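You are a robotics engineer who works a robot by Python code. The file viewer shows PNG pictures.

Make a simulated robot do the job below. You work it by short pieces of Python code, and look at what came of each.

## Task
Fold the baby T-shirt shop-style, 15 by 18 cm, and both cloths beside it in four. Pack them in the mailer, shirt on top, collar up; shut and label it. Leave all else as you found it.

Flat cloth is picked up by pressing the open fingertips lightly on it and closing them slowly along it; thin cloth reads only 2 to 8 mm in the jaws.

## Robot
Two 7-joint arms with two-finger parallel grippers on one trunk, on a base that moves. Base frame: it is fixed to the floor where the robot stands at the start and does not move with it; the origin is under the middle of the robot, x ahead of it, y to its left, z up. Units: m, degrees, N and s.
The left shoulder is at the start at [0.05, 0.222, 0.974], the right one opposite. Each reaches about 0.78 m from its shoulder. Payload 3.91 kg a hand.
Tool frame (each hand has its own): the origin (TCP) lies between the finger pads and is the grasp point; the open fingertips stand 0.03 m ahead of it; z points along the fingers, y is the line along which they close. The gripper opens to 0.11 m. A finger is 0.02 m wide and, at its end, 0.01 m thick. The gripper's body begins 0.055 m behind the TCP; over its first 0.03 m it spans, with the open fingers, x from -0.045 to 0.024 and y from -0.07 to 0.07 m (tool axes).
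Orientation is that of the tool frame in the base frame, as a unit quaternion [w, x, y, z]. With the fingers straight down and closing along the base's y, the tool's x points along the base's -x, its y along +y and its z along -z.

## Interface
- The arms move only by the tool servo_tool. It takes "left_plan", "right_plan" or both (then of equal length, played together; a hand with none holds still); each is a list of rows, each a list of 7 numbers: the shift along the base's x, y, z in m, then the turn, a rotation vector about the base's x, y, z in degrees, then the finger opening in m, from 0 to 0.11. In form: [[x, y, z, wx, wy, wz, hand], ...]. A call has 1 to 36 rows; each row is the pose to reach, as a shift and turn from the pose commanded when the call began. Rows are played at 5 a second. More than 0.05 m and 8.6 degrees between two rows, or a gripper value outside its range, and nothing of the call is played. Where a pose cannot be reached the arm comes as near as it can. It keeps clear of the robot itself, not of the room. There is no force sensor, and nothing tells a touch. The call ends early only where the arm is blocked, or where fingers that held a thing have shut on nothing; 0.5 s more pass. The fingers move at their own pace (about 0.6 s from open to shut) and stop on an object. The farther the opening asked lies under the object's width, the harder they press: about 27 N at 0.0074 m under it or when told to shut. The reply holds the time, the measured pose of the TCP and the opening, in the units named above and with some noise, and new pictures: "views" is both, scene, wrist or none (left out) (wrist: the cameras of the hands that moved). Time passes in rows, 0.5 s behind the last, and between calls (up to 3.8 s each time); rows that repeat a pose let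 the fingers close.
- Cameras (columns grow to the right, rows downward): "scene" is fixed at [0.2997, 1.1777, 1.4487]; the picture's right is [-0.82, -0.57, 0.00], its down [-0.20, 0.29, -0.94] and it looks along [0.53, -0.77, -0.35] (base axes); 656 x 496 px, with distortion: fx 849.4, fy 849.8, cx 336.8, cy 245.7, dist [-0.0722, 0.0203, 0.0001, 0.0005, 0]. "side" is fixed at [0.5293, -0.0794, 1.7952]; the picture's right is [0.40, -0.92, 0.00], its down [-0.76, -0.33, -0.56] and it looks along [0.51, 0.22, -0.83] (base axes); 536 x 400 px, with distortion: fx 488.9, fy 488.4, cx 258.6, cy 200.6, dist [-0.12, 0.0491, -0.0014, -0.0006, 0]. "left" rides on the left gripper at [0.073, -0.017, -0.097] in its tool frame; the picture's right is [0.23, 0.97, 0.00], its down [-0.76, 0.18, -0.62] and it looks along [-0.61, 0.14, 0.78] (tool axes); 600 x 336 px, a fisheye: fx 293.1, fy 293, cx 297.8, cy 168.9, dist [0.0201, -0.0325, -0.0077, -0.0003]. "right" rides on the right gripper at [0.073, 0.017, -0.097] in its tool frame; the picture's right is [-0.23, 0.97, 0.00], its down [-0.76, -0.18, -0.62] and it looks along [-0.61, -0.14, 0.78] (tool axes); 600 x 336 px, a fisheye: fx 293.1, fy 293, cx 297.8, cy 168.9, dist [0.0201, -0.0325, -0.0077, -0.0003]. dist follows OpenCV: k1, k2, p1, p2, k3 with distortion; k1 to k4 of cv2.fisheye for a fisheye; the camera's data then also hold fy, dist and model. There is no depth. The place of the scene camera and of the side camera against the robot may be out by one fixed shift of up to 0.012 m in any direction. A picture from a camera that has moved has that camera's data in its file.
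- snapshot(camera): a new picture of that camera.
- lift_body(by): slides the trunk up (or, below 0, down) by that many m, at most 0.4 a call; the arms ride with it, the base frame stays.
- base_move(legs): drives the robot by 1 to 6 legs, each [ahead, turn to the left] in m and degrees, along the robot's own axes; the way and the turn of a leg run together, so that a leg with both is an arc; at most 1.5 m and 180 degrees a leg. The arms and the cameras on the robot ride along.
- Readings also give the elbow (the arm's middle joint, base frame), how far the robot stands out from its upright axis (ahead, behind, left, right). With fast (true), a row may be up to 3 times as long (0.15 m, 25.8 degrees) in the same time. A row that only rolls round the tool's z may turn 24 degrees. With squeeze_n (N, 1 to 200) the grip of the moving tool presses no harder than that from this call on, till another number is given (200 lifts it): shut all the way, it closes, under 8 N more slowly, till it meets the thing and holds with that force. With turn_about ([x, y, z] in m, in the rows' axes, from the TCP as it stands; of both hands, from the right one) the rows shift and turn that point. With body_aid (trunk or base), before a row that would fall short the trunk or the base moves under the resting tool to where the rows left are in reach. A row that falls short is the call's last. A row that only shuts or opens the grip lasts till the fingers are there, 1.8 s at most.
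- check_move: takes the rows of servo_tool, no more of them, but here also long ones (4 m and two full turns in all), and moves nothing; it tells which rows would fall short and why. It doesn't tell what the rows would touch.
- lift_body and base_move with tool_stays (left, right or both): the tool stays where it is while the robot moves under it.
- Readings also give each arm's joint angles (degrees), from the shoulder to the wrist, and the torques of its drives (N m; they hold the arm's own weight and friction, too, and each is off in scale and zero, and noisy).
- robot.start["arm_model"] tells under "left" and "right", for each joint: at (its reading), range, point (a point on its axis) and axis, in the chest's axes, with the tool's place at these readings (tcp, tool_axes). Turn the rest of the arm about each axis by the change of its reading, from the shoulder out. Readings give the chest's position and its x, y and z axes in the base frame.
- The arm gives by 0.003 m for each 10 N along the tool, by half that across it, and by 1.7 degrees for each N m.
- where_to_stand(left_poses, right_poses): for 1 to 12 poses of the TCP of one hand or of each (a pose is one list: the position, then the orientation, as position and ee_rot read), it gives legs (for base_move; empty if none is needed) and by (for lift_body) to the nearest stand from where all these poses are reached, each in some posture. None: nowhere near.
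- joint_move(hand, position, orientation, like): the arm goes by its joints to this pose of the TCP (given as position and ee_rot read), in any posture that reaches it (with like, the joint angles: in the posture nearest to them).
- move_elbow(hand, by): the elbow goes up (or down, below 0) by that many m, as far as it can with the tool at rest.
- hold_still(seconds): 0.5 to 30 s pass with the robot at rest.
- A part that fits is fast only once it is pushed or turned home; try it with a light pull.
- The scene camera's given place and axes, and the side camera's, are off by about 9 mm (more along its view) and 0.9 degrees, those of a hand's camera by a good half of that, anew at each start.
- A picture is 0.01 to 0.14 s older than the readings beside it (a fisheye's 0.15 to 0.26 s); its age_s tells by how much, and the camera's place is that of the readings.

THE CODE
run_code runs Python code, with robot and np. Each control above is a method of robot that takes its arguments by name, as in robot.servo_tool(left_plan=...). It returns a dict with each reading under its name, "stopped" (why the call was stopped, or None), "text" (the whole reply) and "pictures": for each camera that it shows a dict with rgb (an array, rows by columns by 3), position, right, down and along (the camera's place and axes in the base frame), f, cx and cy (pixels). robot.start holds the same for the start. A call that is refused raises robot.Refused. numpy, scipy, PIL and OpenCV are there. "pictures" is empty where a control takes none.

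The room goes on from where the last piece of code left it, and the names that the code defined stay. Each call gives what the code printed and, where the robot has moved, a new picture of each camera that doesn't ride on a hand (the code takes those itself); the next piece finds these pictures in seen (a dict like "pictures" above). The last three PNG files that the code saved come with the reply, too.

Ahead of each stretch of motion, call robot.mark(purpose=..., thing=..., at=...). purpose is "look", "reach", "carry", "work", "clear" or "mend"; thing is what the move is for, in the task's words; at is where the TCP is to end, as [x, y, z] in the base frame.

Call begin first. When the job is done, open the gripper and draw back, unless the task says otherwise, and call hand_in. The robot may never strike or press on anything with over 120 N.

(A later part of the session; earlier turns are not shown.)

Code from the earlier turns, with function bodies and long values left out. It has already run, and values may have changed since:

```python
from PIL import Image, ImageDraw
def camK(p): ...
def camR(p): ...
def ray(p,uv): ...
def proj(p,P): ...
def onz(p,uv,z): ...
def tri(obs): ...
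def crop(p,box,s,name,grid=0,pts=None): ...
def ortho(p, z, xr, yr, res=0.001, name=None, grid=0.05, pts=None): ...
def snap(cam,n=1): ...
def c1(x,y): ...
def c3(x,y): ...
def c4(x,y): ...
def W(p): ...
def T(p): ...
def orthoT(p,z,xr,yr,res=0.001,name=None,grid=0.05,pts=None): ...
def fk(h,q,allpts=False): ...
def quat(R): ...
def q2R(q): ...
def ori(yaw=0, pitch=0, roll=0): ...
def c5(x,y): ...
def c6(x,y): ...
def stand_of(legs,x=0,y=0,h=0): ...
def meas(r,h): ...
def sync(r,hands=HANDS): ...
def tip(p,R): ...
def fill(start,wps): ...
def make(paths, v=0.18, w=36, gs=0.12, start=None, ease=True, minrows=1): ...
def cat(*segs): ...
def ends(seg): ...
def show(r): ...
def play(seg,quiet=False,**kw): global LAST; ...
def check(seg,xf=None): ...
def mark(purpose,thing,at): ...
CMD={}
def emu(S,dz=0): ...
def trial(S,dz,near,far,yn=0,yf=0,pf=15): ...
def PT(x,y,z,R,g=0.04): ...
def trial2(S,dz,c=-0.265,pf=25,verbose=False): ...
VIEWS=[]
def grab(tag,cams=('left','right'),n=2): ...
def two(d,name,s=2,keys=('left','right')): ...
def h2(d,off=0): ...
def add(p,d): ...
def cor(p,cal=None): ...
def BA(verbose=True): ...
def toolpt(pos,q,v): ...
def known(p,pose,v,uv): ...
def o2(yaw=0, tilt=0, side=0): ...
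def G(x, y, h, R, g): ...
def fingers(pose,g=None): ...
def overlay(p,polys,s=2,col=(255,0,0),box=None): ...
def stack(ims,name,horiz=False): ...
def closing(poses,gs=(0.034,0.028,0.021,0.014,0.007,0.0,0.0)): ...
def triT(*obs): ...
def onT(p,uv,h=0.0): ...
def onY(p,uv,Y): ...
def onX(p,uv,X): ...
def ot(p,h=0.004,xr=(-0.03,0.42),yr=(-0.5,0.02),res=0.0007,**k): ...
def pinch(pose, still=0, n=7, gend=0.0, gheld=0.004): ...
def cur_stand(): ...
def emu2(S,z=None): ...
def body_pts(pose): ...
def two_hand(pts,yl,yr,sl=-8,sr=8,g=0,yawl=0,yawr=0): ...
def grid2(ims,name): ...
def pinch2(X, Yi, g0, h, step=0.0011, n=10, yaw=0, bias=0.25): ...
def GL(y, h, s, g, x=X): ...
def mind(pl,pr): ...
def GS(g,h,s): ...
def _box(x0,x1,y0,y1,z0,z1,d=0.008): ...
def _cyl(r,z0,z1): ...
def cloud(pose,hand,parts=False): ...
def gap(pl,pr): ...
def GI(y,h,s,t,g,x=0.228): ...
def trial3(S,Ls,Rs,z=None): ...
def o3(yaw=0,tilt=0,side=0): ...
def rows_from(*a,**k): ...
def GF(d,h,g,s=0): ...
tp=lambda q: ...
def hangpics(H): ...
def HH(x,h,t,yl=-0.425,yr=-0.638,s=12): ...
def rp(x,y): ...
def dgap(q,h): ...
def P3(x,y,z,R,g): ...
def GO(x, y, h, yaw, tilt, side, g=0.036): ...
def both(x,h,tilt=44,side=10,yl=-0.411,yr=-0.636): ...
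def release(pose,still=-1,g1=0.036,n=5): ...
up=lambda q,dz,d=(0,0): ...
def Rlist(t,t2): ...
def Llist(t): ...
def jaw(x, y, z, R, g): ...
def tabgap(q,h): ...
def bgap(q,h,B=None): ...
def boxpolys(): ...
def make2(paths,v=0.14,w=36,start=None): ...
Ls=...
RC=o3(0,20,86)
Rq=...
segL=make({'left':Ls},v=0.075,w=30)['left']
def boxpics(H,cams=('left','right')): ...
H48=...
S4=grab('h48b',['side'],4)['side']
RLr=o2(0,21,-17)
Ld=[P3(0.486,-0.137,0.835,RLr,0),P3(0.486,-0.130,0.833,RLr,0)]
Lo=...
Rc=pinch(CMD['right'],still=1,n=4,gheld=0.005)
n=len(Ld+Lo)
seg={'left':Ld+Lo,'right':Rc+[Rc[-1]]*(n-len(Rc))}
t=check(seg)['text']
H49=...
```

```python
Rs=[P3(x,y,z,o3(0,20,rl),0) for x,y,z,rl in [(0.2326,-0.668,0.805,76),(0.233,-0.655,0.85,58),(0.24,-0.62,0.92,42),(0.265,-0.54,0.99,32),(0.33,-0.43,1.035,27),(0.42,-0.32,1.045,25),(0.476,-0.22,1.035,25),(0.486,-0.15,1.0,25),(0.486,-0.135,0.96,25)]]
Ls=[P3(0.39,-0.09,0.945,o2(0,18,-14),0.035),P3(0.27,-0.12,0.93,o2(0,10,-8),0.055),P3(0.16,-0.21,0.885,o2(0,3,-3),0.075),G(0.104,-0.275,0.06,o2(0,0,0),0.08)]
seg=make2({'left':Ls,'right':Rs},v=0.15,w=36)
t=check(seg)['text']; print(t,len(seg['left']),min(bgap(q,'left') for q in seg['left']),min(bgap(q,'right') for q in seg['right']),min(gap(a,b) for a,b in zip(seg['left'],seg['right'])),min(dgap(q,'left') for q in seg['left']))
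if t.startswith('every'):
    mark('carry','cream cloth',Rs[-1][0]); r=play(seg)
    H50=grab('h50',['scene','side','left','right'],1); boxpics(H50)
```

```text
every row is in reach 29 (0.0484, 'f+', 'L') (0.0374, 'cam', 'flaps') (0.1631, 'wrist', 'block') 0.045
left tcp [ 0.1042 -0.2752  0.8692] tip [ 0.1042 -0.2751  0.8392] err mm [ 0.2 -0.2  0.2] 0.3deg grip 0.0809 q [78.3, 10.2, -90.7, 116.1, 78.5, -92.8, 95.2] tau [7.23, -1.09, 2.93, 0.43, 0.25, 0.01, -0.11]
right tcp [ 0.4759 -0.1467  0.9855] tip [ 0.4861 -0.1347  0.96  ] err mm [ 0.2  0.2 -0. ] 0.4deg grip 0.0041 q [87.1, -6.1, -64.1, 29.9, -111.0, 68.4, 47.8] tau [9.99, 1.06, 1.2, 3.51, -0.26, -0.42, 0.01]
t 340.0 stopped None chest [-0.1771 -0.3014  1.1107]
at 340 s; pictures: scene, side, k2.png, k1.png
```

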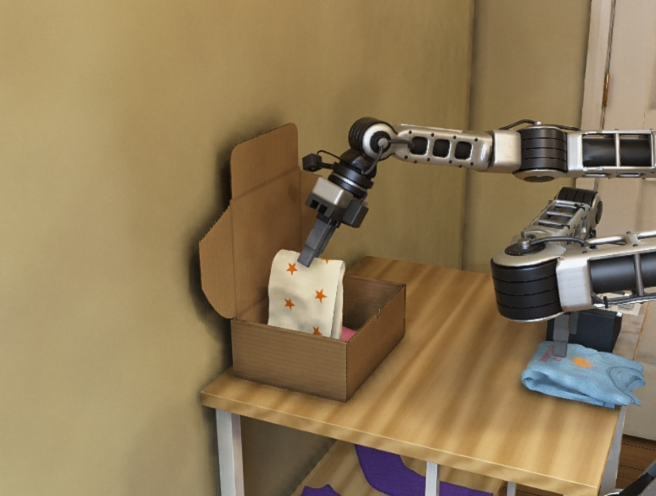

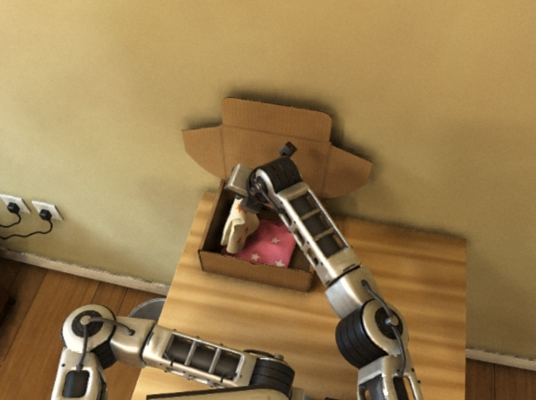

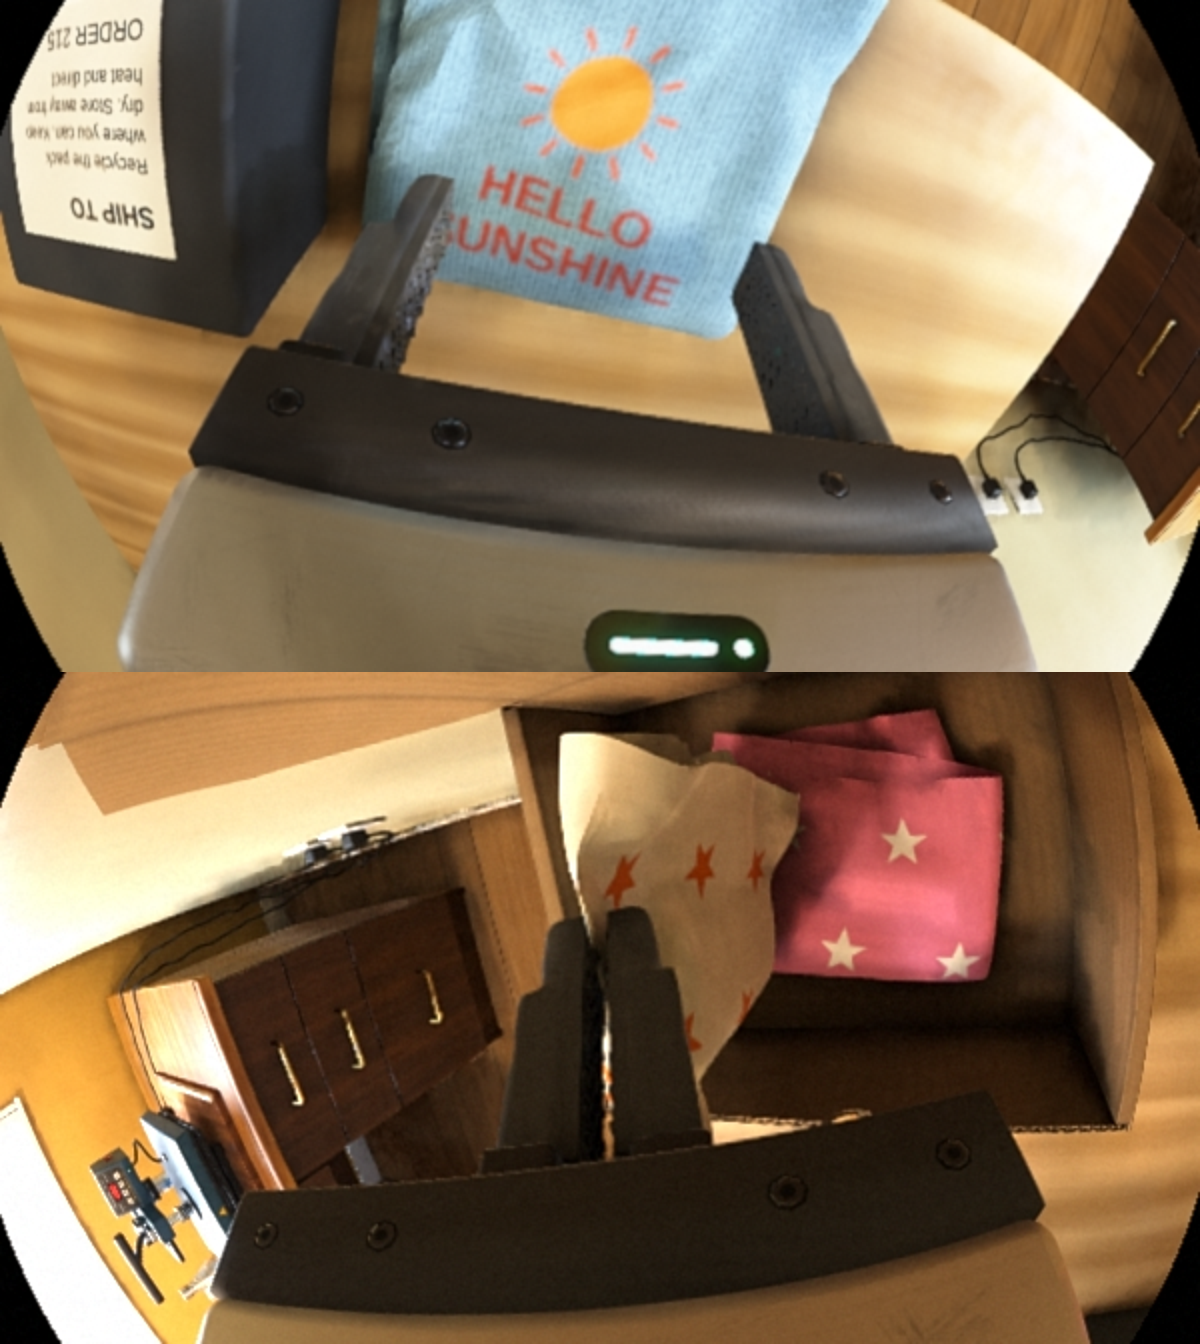

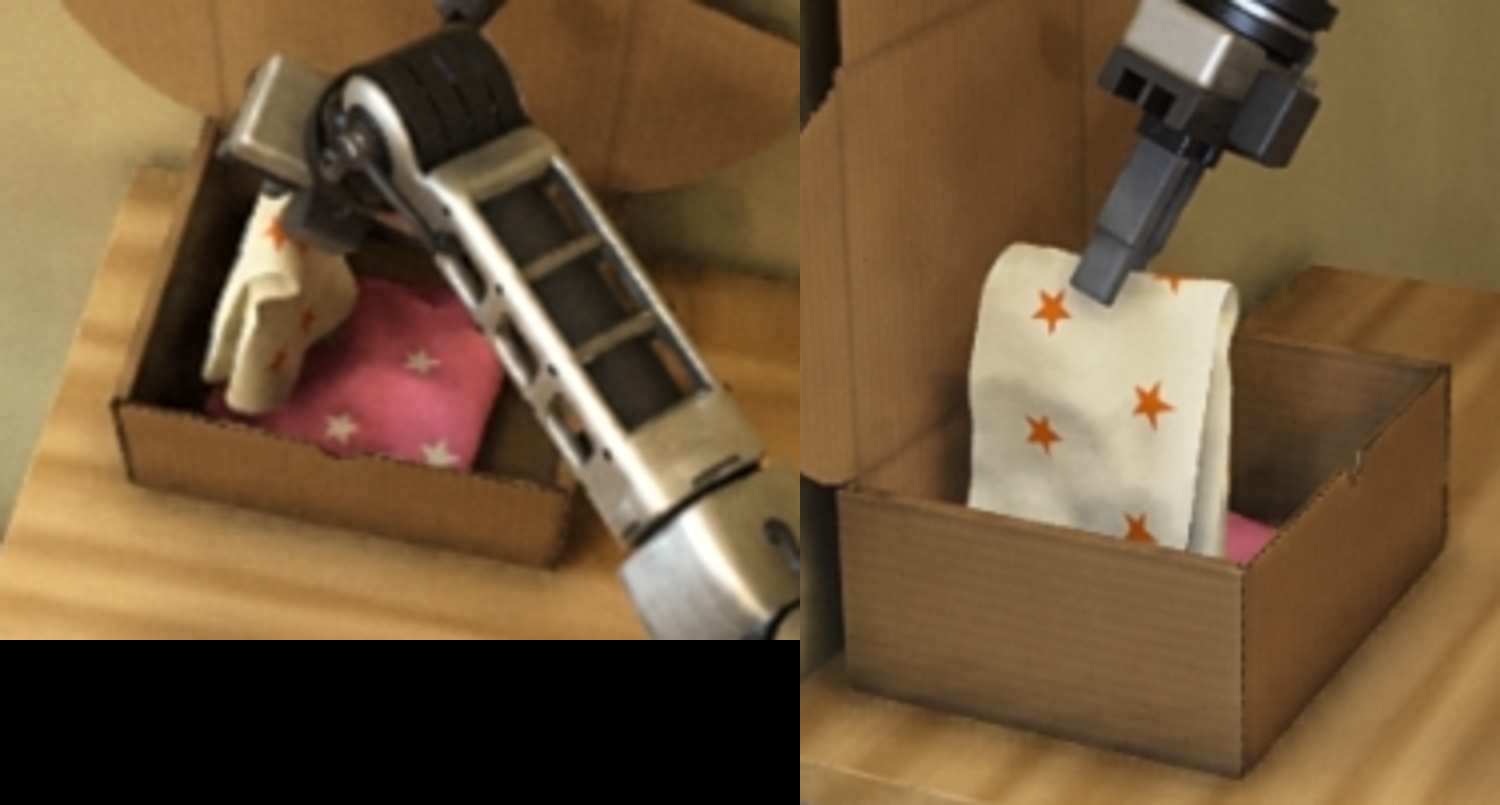

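```python
Rs=[P3(0.486,y,z,o3(0,20,rl),0) for y,z,rl in [(-0.118,0.95,26),(-0.122,0.934,27),(-0.15,0.919,26),(-0.18,0.898,24),(-0.212,0.872,21),(-0.24,0.846,18)]]
seg=make({'right':Rs},v=0.08,w=30)
t=check(seg)['text']; print(t,len(seg['right']),[bgap(q,'right') for q in Rs],min(gap(CMD['left'],b) for b in seg['right']))
if t.startswith('every'):
    mark('carry','cream cloth',Rs[-1][0]); r=play(seg)
    H51=grab('h51',['scene','side','right'],1); boxpics(H51,('right',))
    stack([ot(H51[c],0.025,(0.38,0.60),(-0.32,-0.06),0.0004,grid=0.02) for c in ('side','right')],'k3.png')
```

```text
every row is in reach 13 [(0.0371, 'cam', 'flaps'), (0.0371, 'cam', 'flaps'), (0.0371, 'cam', 'flaps'), (0.0371, 'cam', 'flaps'), (0.0371, 'cam', 'flaps'), (0.0206, 'rail', 'R')] (0.1796, 'wrist', 'wrist')
left tcp [ 0.1044 -0.2752  0.8691] tip [ 0.1043 -0.275   0.8391] err mm [ 0.4 -0.2  0.1] 0.3deg grip 0.0809 q [78.3, 10.2, -90.7, 116.1, 78.5, -92.8, 95.2] tau [7.32, -1.72, 3.14, 0.9, 0.26, -0.01, -0.15]
right tcp [ 0.476  -0.2489  0.8722] tip [ 0.4863 -0.2403  0.8454] err mm [ 0.3 -0.2 -0.6] 0.1deg grip 0.0039 q [74.0, 12.4, -70.2, 52.1, -115.5, 66.4, 51.0] tau [9.99, 0.73, 2.21, 3.08, -0.43, -0.26, 0.0]
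t 343.4 stopped None chest [-0.177  -0.3014  1.1107]
at 344 s; pictures: scene, side, k2.png, k1.png, k3.png
```

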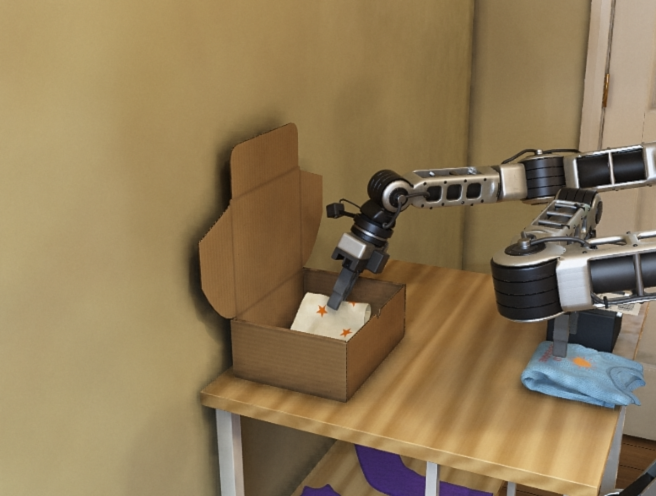

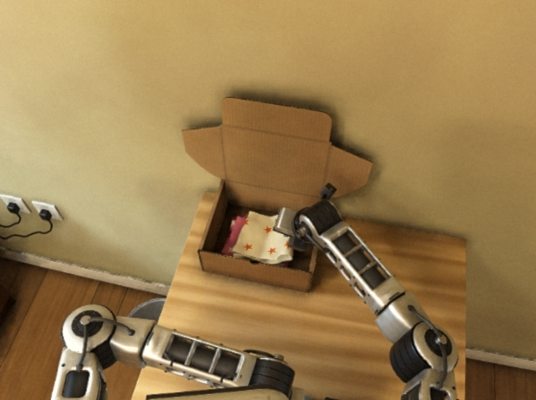

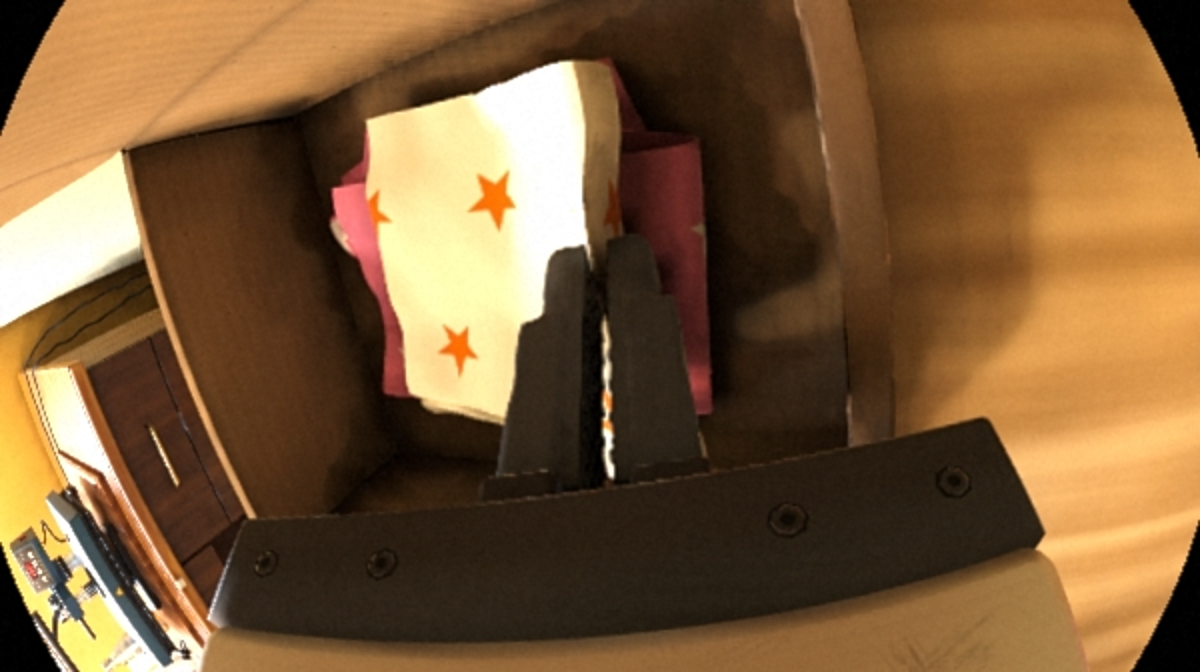

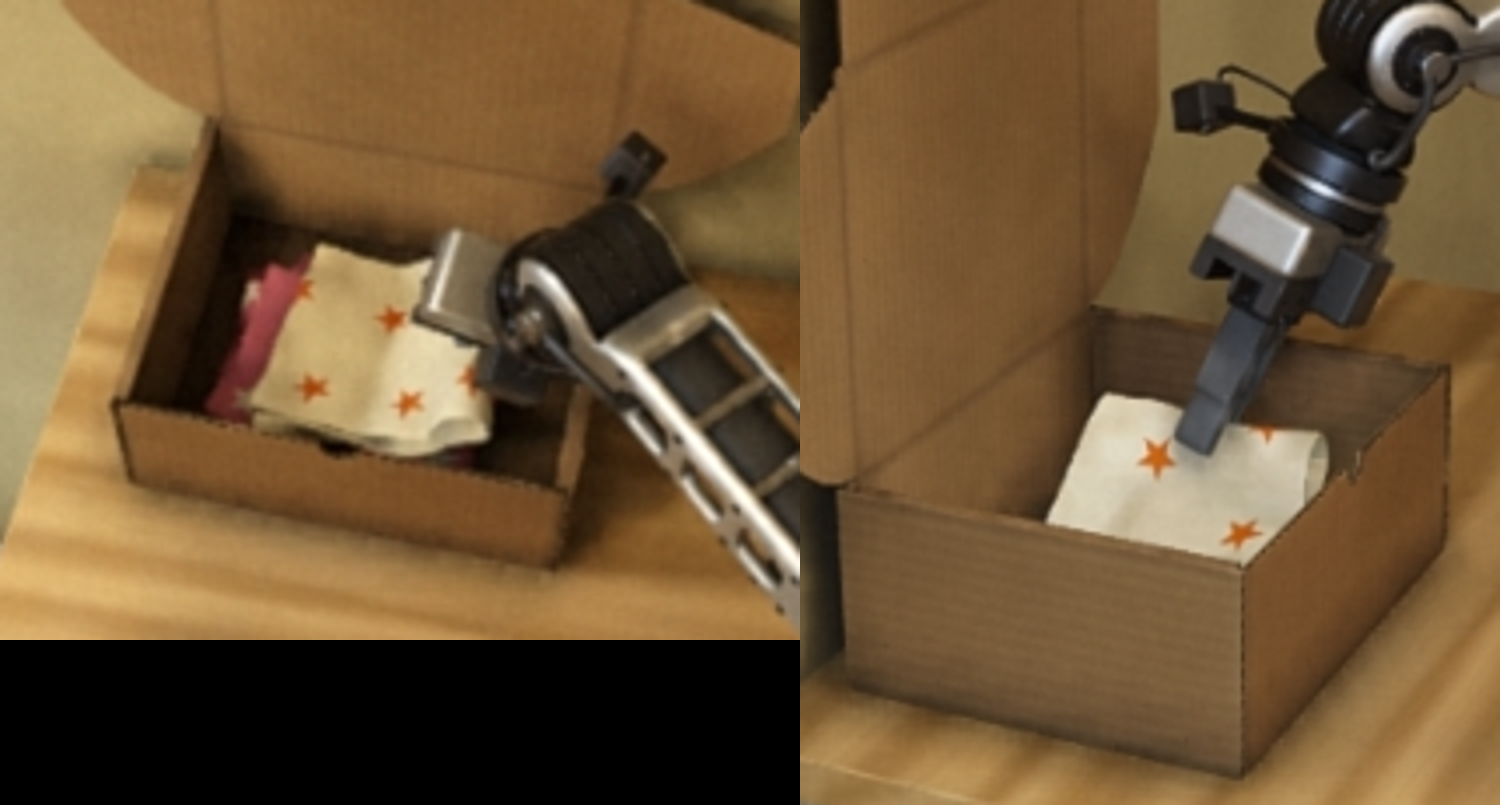

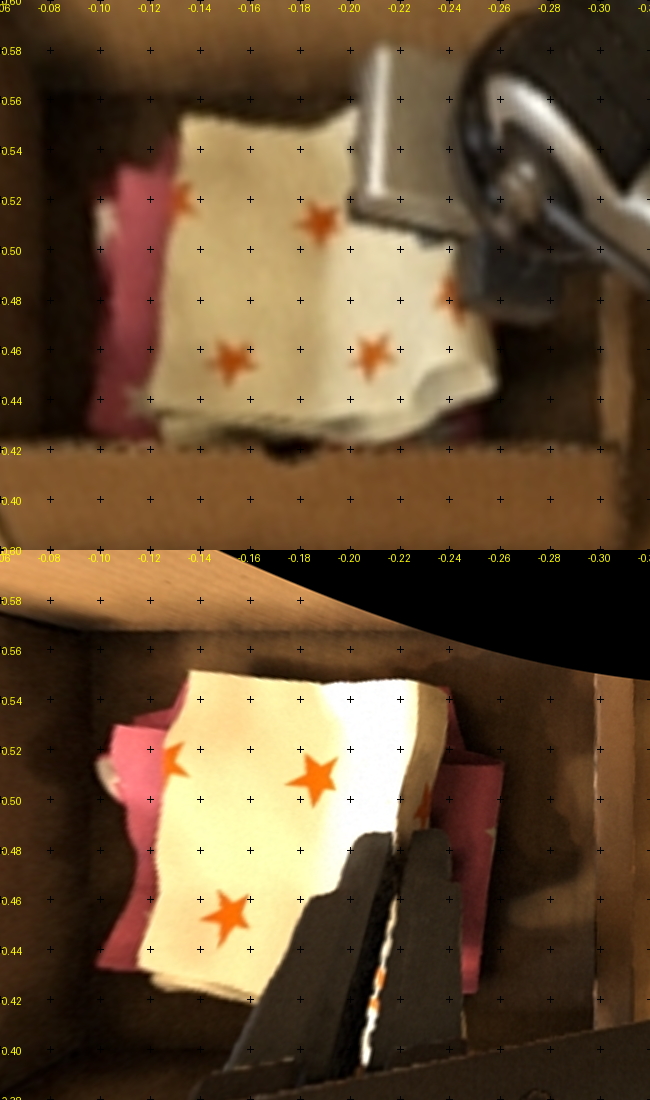

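```python
cands=[p for p in VIEWS if p['cam'] in('left','right')]
print(len(VIEWS),[p['tag']+p['cam'][0] for p in cands])
stack([ot(H50['left'],0.015,(-0.04,0.2),(-0.40,-0.16),0.0004,grid=0.02),Image.fromarray(H49['scene']['rgb']).crop((505,325,656,425)).resize((1057,700),Image.BICUBIC)],'k1.png')
```

```text
326 ['startl', 'startr', 'liftedl', 'liftedr', 'arrivel', 'arriver', 'turnedl', 'turnedr', 'pre1l', 'pre1r', 'pinch1l', 'pinch1r', 'hang1l', 'hang1r', 'lay1l', 'lay1r', 'lay2l', 'lay2r', 'fold1l', 'fold1r', 'pre2l', 'pre2r', 'pinch2l', 'pinch2r', 'arc2l', 'arc2r', 'fold2l', 'fold2r', 'rel2l', 'rel2r', 'pre3l', 'pre3r', 'pinch3l', 'pinch3r', 'arc3l', 'arc3r', 'fold3l', 'fold3r', 'rel3l', 'rel3r', 'collarl', 'collarr', 'pinkturnl', 'pinkturnr', 'prepinkl', 'prepinkr', 'pinchpinkl', 'pinchpinkr', 'repinkl', 'repinkr', 'pinchpink2l', 'pinchpink2r', 'repink2l', 'repink2r', 'pinchpink3l', 'preBl', 'preBr', 'preB2l', 'preB2r', 'pinchBl', 'pinchBr', 'hangpinkl', 'hangpinkr', 'hangpink2l', 'hangpink2r', 'laypinkl', 'laypinkr', 'foldpinkl', 'foldpinkr', 'relpinkl', 'relpinkr', 'pinchpink4l', 'pinchpink4r', 'pinchpink4br', 'pinchpink4bl', 'reopenl', 'reopenr', 'H1l', 'H1r', 'H2l', 'H2r', 'H3l', 'H3r', 'H5l', 'H5r', 'H6l', 'H6r', 'H7l', 'H7r', 'H8l', 'H8r', 'H9l', 'H9r', 'H10l', 'H10r', 'H11l', 'H11r', 'H12l', 'H12r', 'H13l', 'H13r', 'H14l', 'H14r', 'H15l', 'H15r', 'H16l', 'H16r', 'H17l', 'H17r', 'H17bl', 'H17br', 'H18l', 'H18r', 'H18bl', 'H18br', 'H19l', 'H19r', 'H20l', 'H20r', 'H20bl', 'H20br', 'H21l', 'H21r', 'H21bl', 'H21br', 'H22l', 'H22r', 'H23l', 'H23r', 'H24l', 'H24r', 'H25l', 'H25r', 'H26l', 'H26r', 'H27l', 'H27r', 'H27bl', 'H27br', 'H28l', 'H28r', 'H28al', 'H28ar', 'H28bl', 'H28br', 'H28cl', 'H28cr', 'H28dl', 'H29l', 'H29r', 'H30l', 'H30r', 'H31l', 'H31r', 'H32l', 'H32r',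 'H33l', 'H33r', 'H34l', 'H34r', 'H35l', 'H35r', 'H36l', 'H36r', 'h37l', 'h37r', 'h38l', 'h38r', 'h39l', 'h39r', 'h40l', 'h40r', 'h41l', 'h42l', 'h42r', 'h43l', 'h43r', 'h44l', 'h44r', 'h45r', 'h46r', 'h47l', 'h47r', 'h48l', 'h48r', 'h49l', 'h49r', 'h50l', 'h50r', 'h51r']
at 344 s; pictures: k1.png
```

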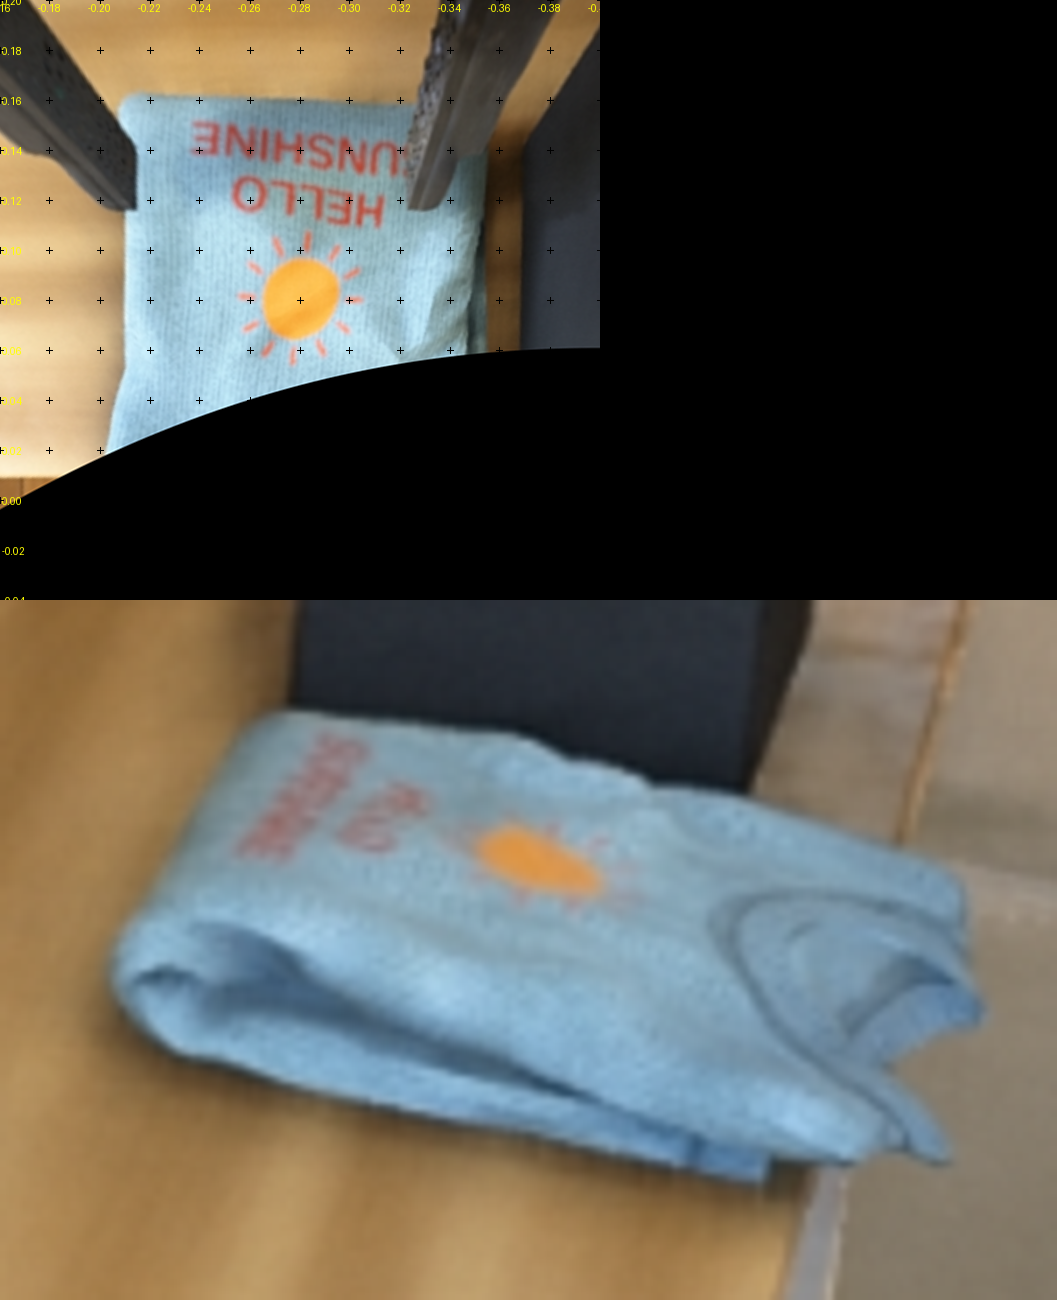

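```python
RRr=o3(0,20,18)
Rd=[P3(0.486,-0.244,0.839,RRr,0)]
Ro=[P3(0.486,-0.2445,0.839,RRr,0.012),P3(0.486,-0.245,0.841,RRr,0.022),P3(0.486,-0.247,0.849,RRr,0.026),P3(0.484,-0.252,0.868,RRr,0.026)]
Rw=[P3(0.478,-0.262,0.90,RRr,0.026),P3(0.46,-0.31,0.945,o3(0,22,20),0.026),P3(0.43,-0.42,0.975,o3(0,28,20),0.026)]
segR=Rd+Ro+make({'right':Rw},v=0.15,w=30,start={'right':Ro[-1]})['right']
hs=0.0085
Ls=[G(0.104,-0.279,h,o2(0,0,0),0.08) for h in (0.05,0.04,0.03,0.022,0.016,0.012,hs)]
seg={'left':Ls+[Ls[-1]]*(len(segR)-len(Ls)),'right':segR}
t=check(seg)['text']; print(t,len(segR),min(bgap(q,'right') for q in segR),min(gap(a,b) for a,b in zip(seg['left'],seg['right'])),min(dgap(q,'left') for q in Ls))
if t.startswith('every'):
    mark('clear','cream cloth',Rw[-1][0]); r=play(seg)
    H52=grab('h52',['scene','side','left'],1); boxpics(H52,('left',))
```

```text
every row is in reach 14 (0.0117, 'f+', 'R') (0.183, 'wrist', 'wrist') 0.041
left tcp [ 0.104  -0.2793  0.8203] tip [ 0.1041 -0.2792  0.7903] err mm [ 0.  -0.3  2.8] 0.2deg grip 0.0806 q [73.4, 9.7, -96.0, 113.1, 71.5, -88.6, 93.9] tau [5.64, -1.39, 1.17, 0.7, 0.37, -0.06, -0.09]
right tcp [ 0.4159 -0.4288  0.9998] tip [ 0.43   -0.4196  0.975 ] err mm [-0.1  0.3 -0.1] 0.3deg grip 0.0262 q [73.7, 51.0, -58.6, 97.3, -109.4, 77.2, 56.8] tau [7.84, 2.06, 3.7, 1.55, -0.37, -0.3, -0.1]
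t 346.8 stopped None chest [-0.1773 -0.3015  1.1105]
at 347 s; pictures: scene, side, k2.png, k1.png
```

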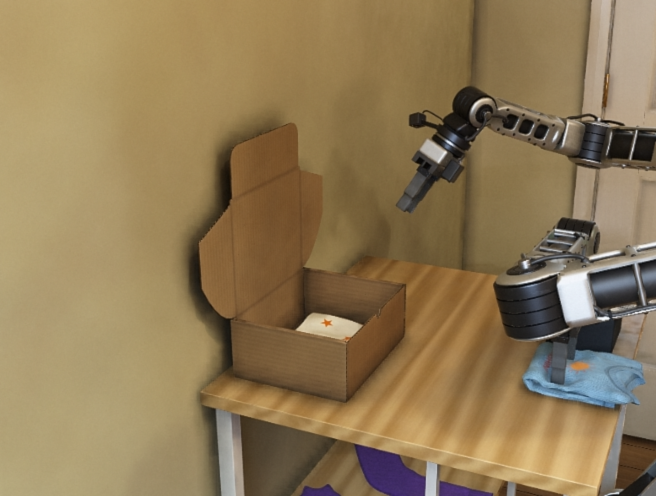

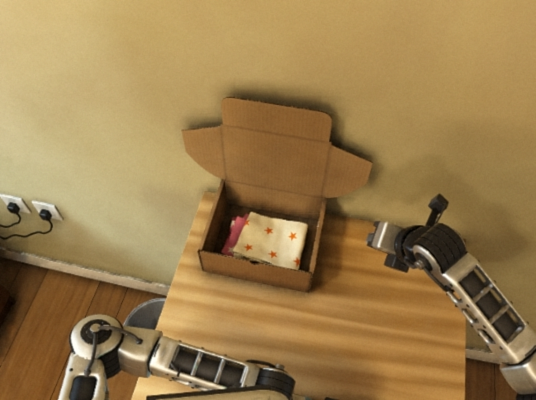

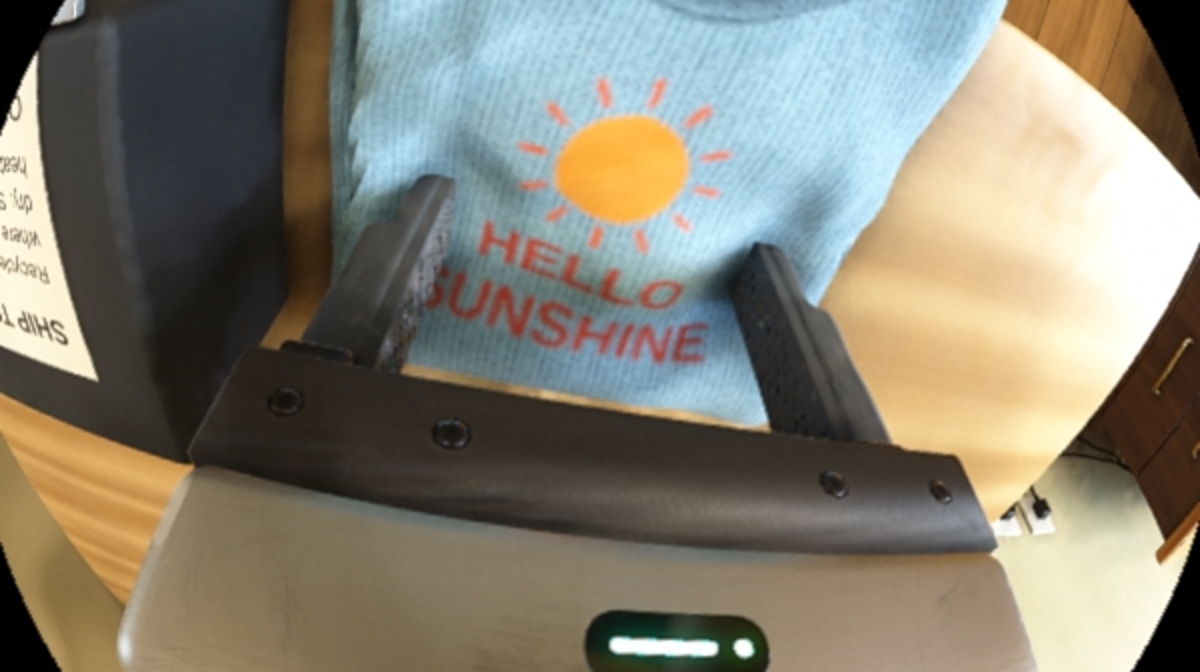

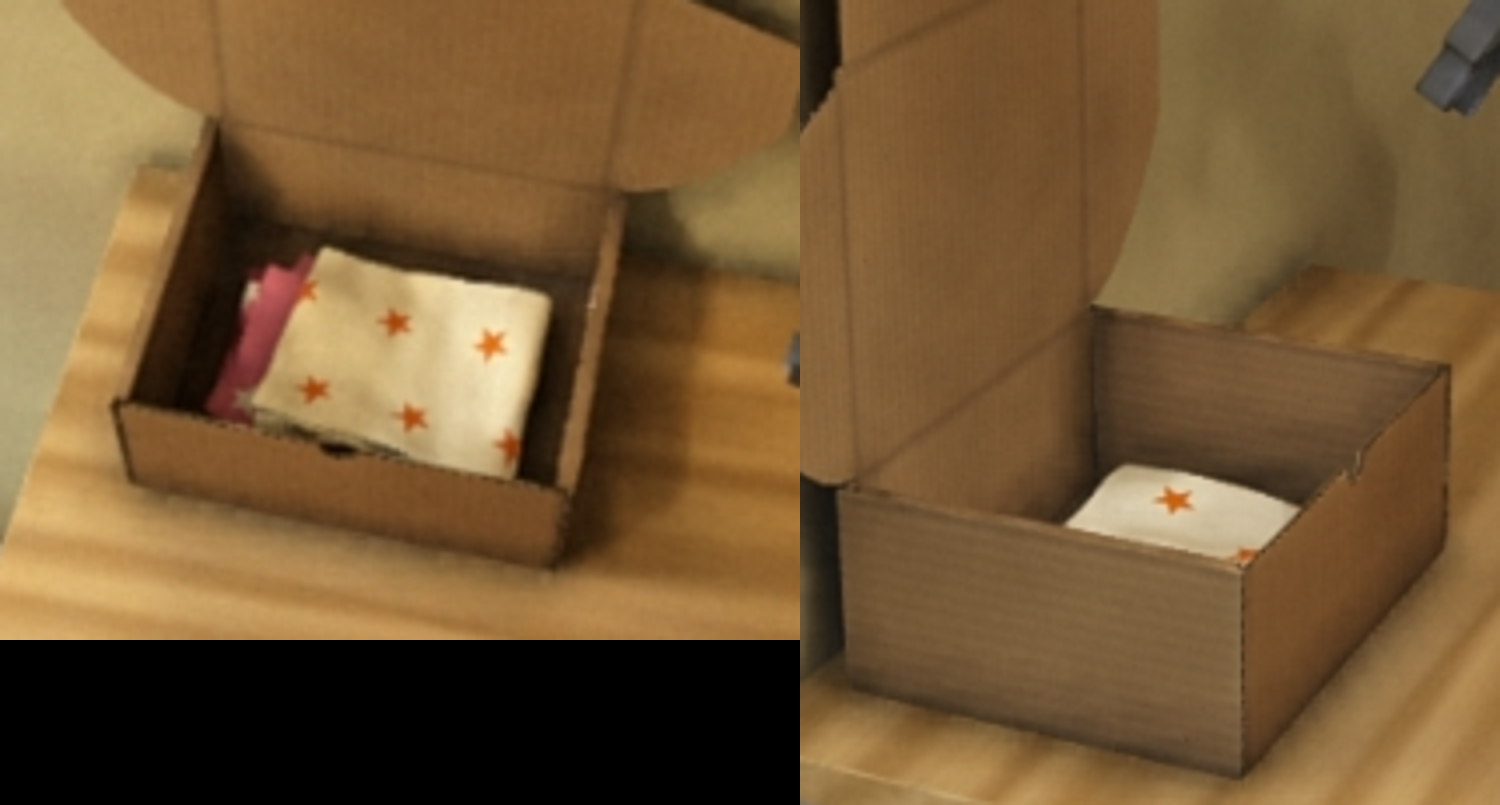

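```python
hs=0.0097
tow=[G(x,y,hs,o2(a,0,0),0.08) for x,y,a in [(0.112,-0.278,0.5),(0.14,-0.268,6),(0.185,-0.235,22),(0.225,-0.18,45),(0.252,-0.115,70),(0.263,-0.062,86),(0.265,-0.035,90)]]
seg=make({'left':tow},v=0.075,w=26)
t=check(seg)['text']; print(t,len(seg['left']),min(gap(a,CMD['right']) for a in seg['left']),min(dgap(q,'left') for q in seg['left']),min(bgap(q,'left') for q in seg['left']))
if t.startswith('every'):
    mark('carry','baby T-shirt',tow[-1][0]); r=play(seg)
    H53=grab('h53',['scene','side','left'],1)
    crop(H53['scene'],(340,300,540,460),5,'k1.png'); two(H53,'k2.png',2,keys=('left',))
    stack([ot(H53[c],0.014,(0.14,0.40),(-0.24,0.08),0.0005,grid=0.02) for c in ('side','left','scene')],'k3.png')
```

```text
every row is in reach 23 (0.181, 'wrist', 'rail') 0.042 (0.0629, 'f-', 'L')
left tcp [ 0.2655 -0.0366  0.8213] tip [ 0.2655 -0.0367  0.7913] err mm [ 0.5 -1.6  2.6] 0.3deg grip 0.0796 q [72.8, 37.7, -84.0, 88.4, 76.8, -85.0, 129.6] tau [7.18, 0.83, 1.95, 0.05, -0.03, -0.15, -0.16]
right tcp [ 0.4156 -0.4291  1.    ] tip [ 0.4296 -0.42    0.9751] err mm [-0.3 -0.1  0.1] 0.2deg grip 0.0262 q [73.6, 51.1, -58.7, 97.3, -109.4, 77.2, 56.8] tau [7.45, 2.17, 3.54, 1.72, -0.48, -0.31, -0.09]
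t 351.6 stopped None chest [-0.1774 -0.3018  1.1113]
at 352 s; pictures: scene, side, k1.png, k2.png, k3.png
```

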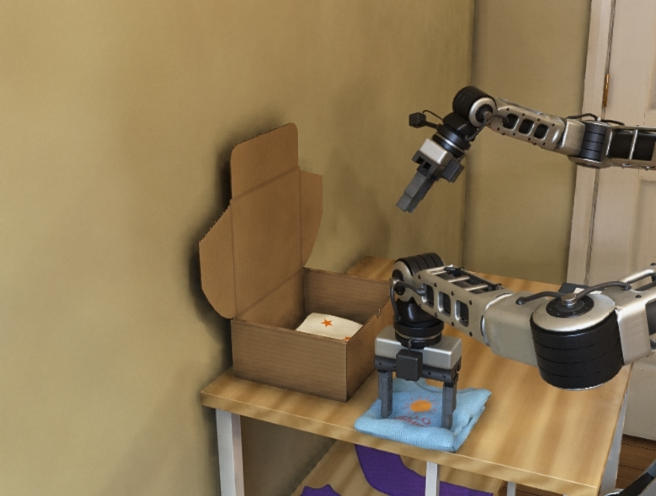

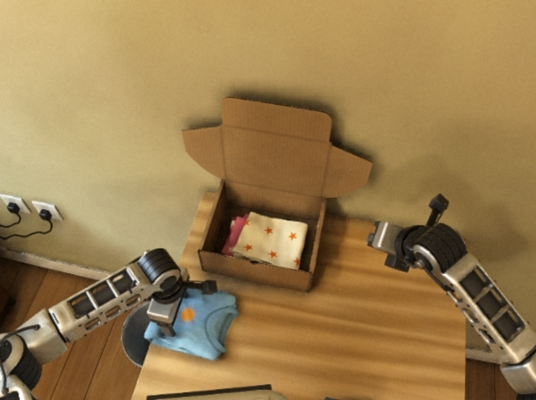

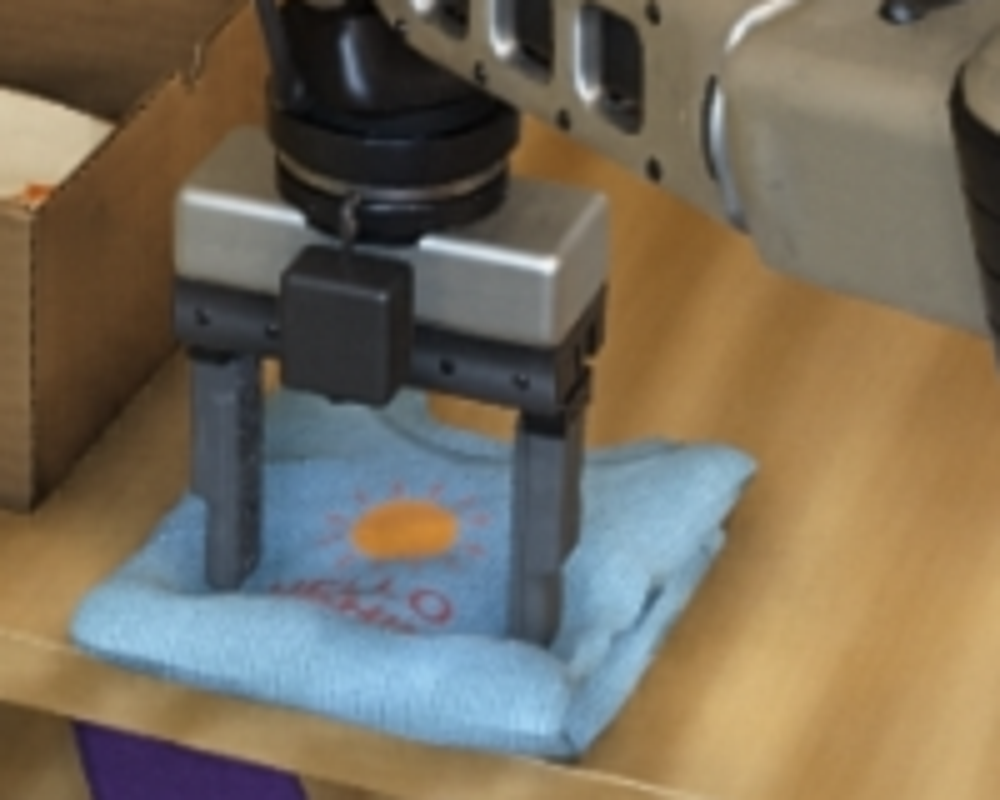

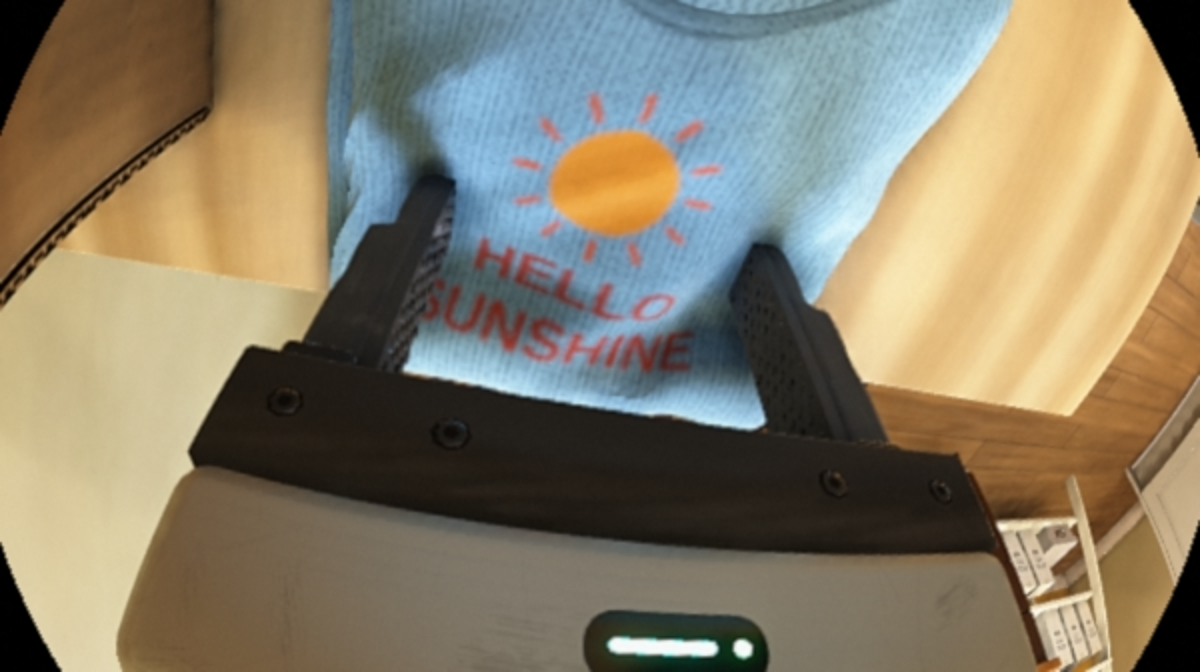

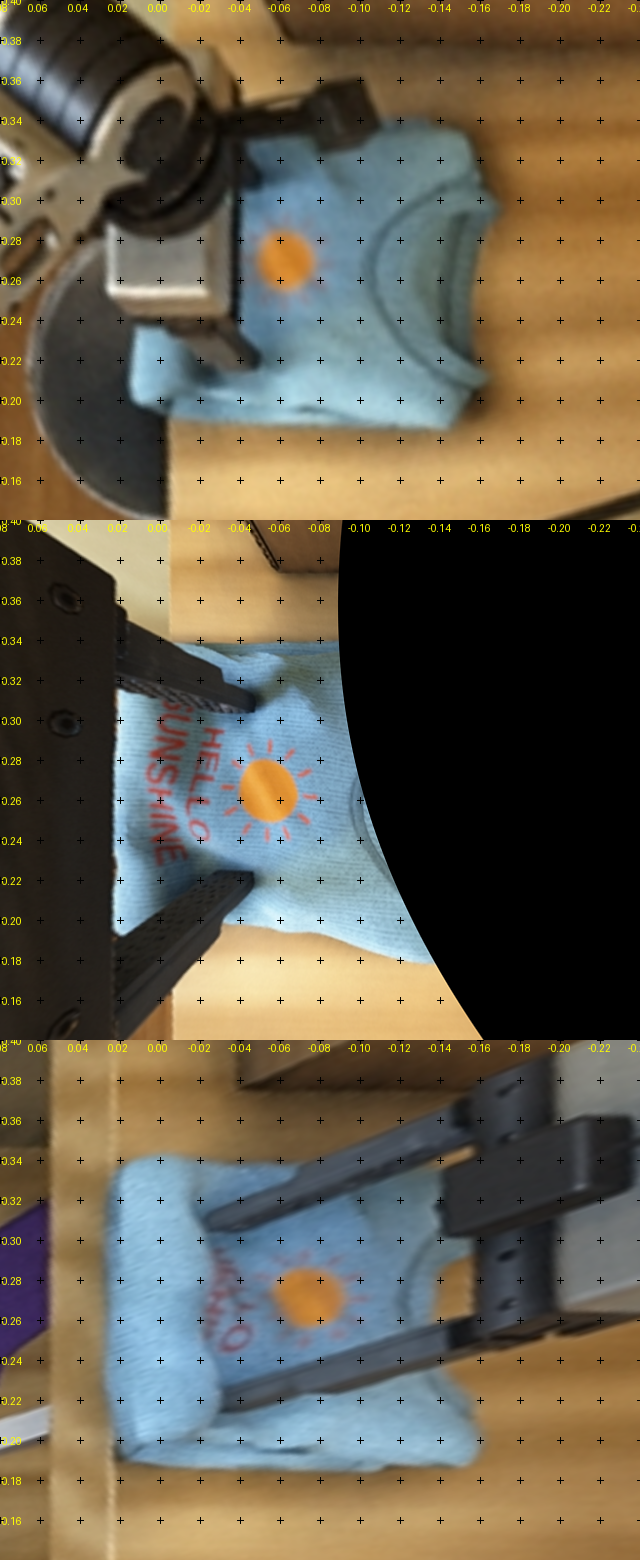

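```python
e=G(0.265,-0.0175,0.0102,o2(90,0,0),0.08)
segA={'left':[G(0.265,-0.026,0.0102,o2(90,0,0),0.08),e,G(0.265,-0.0175,0.02,o2(90,0,0),0.08),G(0.265,-0.016,0.038,o2(88,0,0),0.08)]}
RL=o2(0,21,-80)
Lm=[P3(0.264,0.005,0.848,o2(66,4,-8),0.078),P3(0.26,0.055,0.845,o2(30,12,-34),0.075),P3(0.252,0.078,0.812,o2(5,19,-64),0.072),jaw(0.25,0.056,0.752,RL,0.072)]
segB=make({'left':Lm},v=0.12,w=40,start={'left':segA['left'][-1]})
t=check({'left':segA['left']+Lm})['text']; print(t,len(segB['left']),min(bgap(q,'left') for q in segB['left']))
SH={'shirt':([0.187,-0.15,0.765],[0.342,0.034,0.817])}
print([bgap(q,'left',SH)[0] for q in segB['left']])
```

```text
every row is in reach 16 (0.0715, 'f-', 'F')
[0.006, 0.017, 0.0233, 0.0214, 0.0172, 0.0186, 0.0253, 0.0348, 0.0429, 0.0474, 0.0443, 0.0409, 0.0375, 0.0319, 0.0173, 0.008]
at 352 s; pictures: scene, side
```

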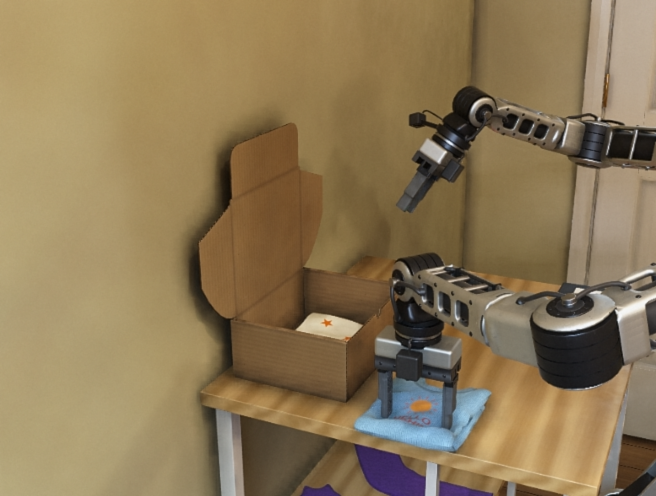

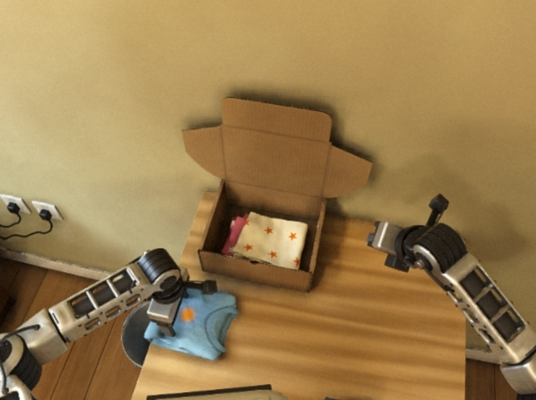

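```python
mark('carry','baby T-shirt',e[0]); r=play(segA,quiet=True)
mark('reach','baby T-shirt',Lm[-1][0]); r=play(segB)
H54=grab('h54',['scene','side','left'],1)
two(H54,'k2.png',2,keys=('left',))
stack([ot(H54['side'],0.014,(0.14,0.40),(-0.24,0.08),0.0004,grid=0.02),Image.fromarray(H54['scene']['rgb']).crop((330,350,510,480)).resize((900,650),Image.BICUBIC)],'k1.png')
```

```text
left tcp [0.2395 0.0774 0.7927] tip [0.2503 0.0498 0.7877] err mm [0.2 0.1 0.4] 0.2deg grip 0.0736 q [37.3, 47.2, -50.3, 47.6, 149.8, -82.7, -27.1] tau [6.68, 4.67, 1.76, 1.64, 1.08, -0.34, -0.08]
right tcp [ 0.416  -0.4288  0.9996] tip [ 0.43   -0.4197  0.9747] err mm [ 0.   0.3 -0.3] 0.2deg grip 0.0262 q [73.6, 51.0, -58.7, 97.3, -109.5, 77.2, 56.8] tau [7.34, 2.48, 3.64, 1.45, -0.37, -0.27, -0.04]
t 356.6 stopped None chest [-0.1771 -0.3015  1.1113]
at 357 s; pictures: scene, side, k2.png, k1.png
```

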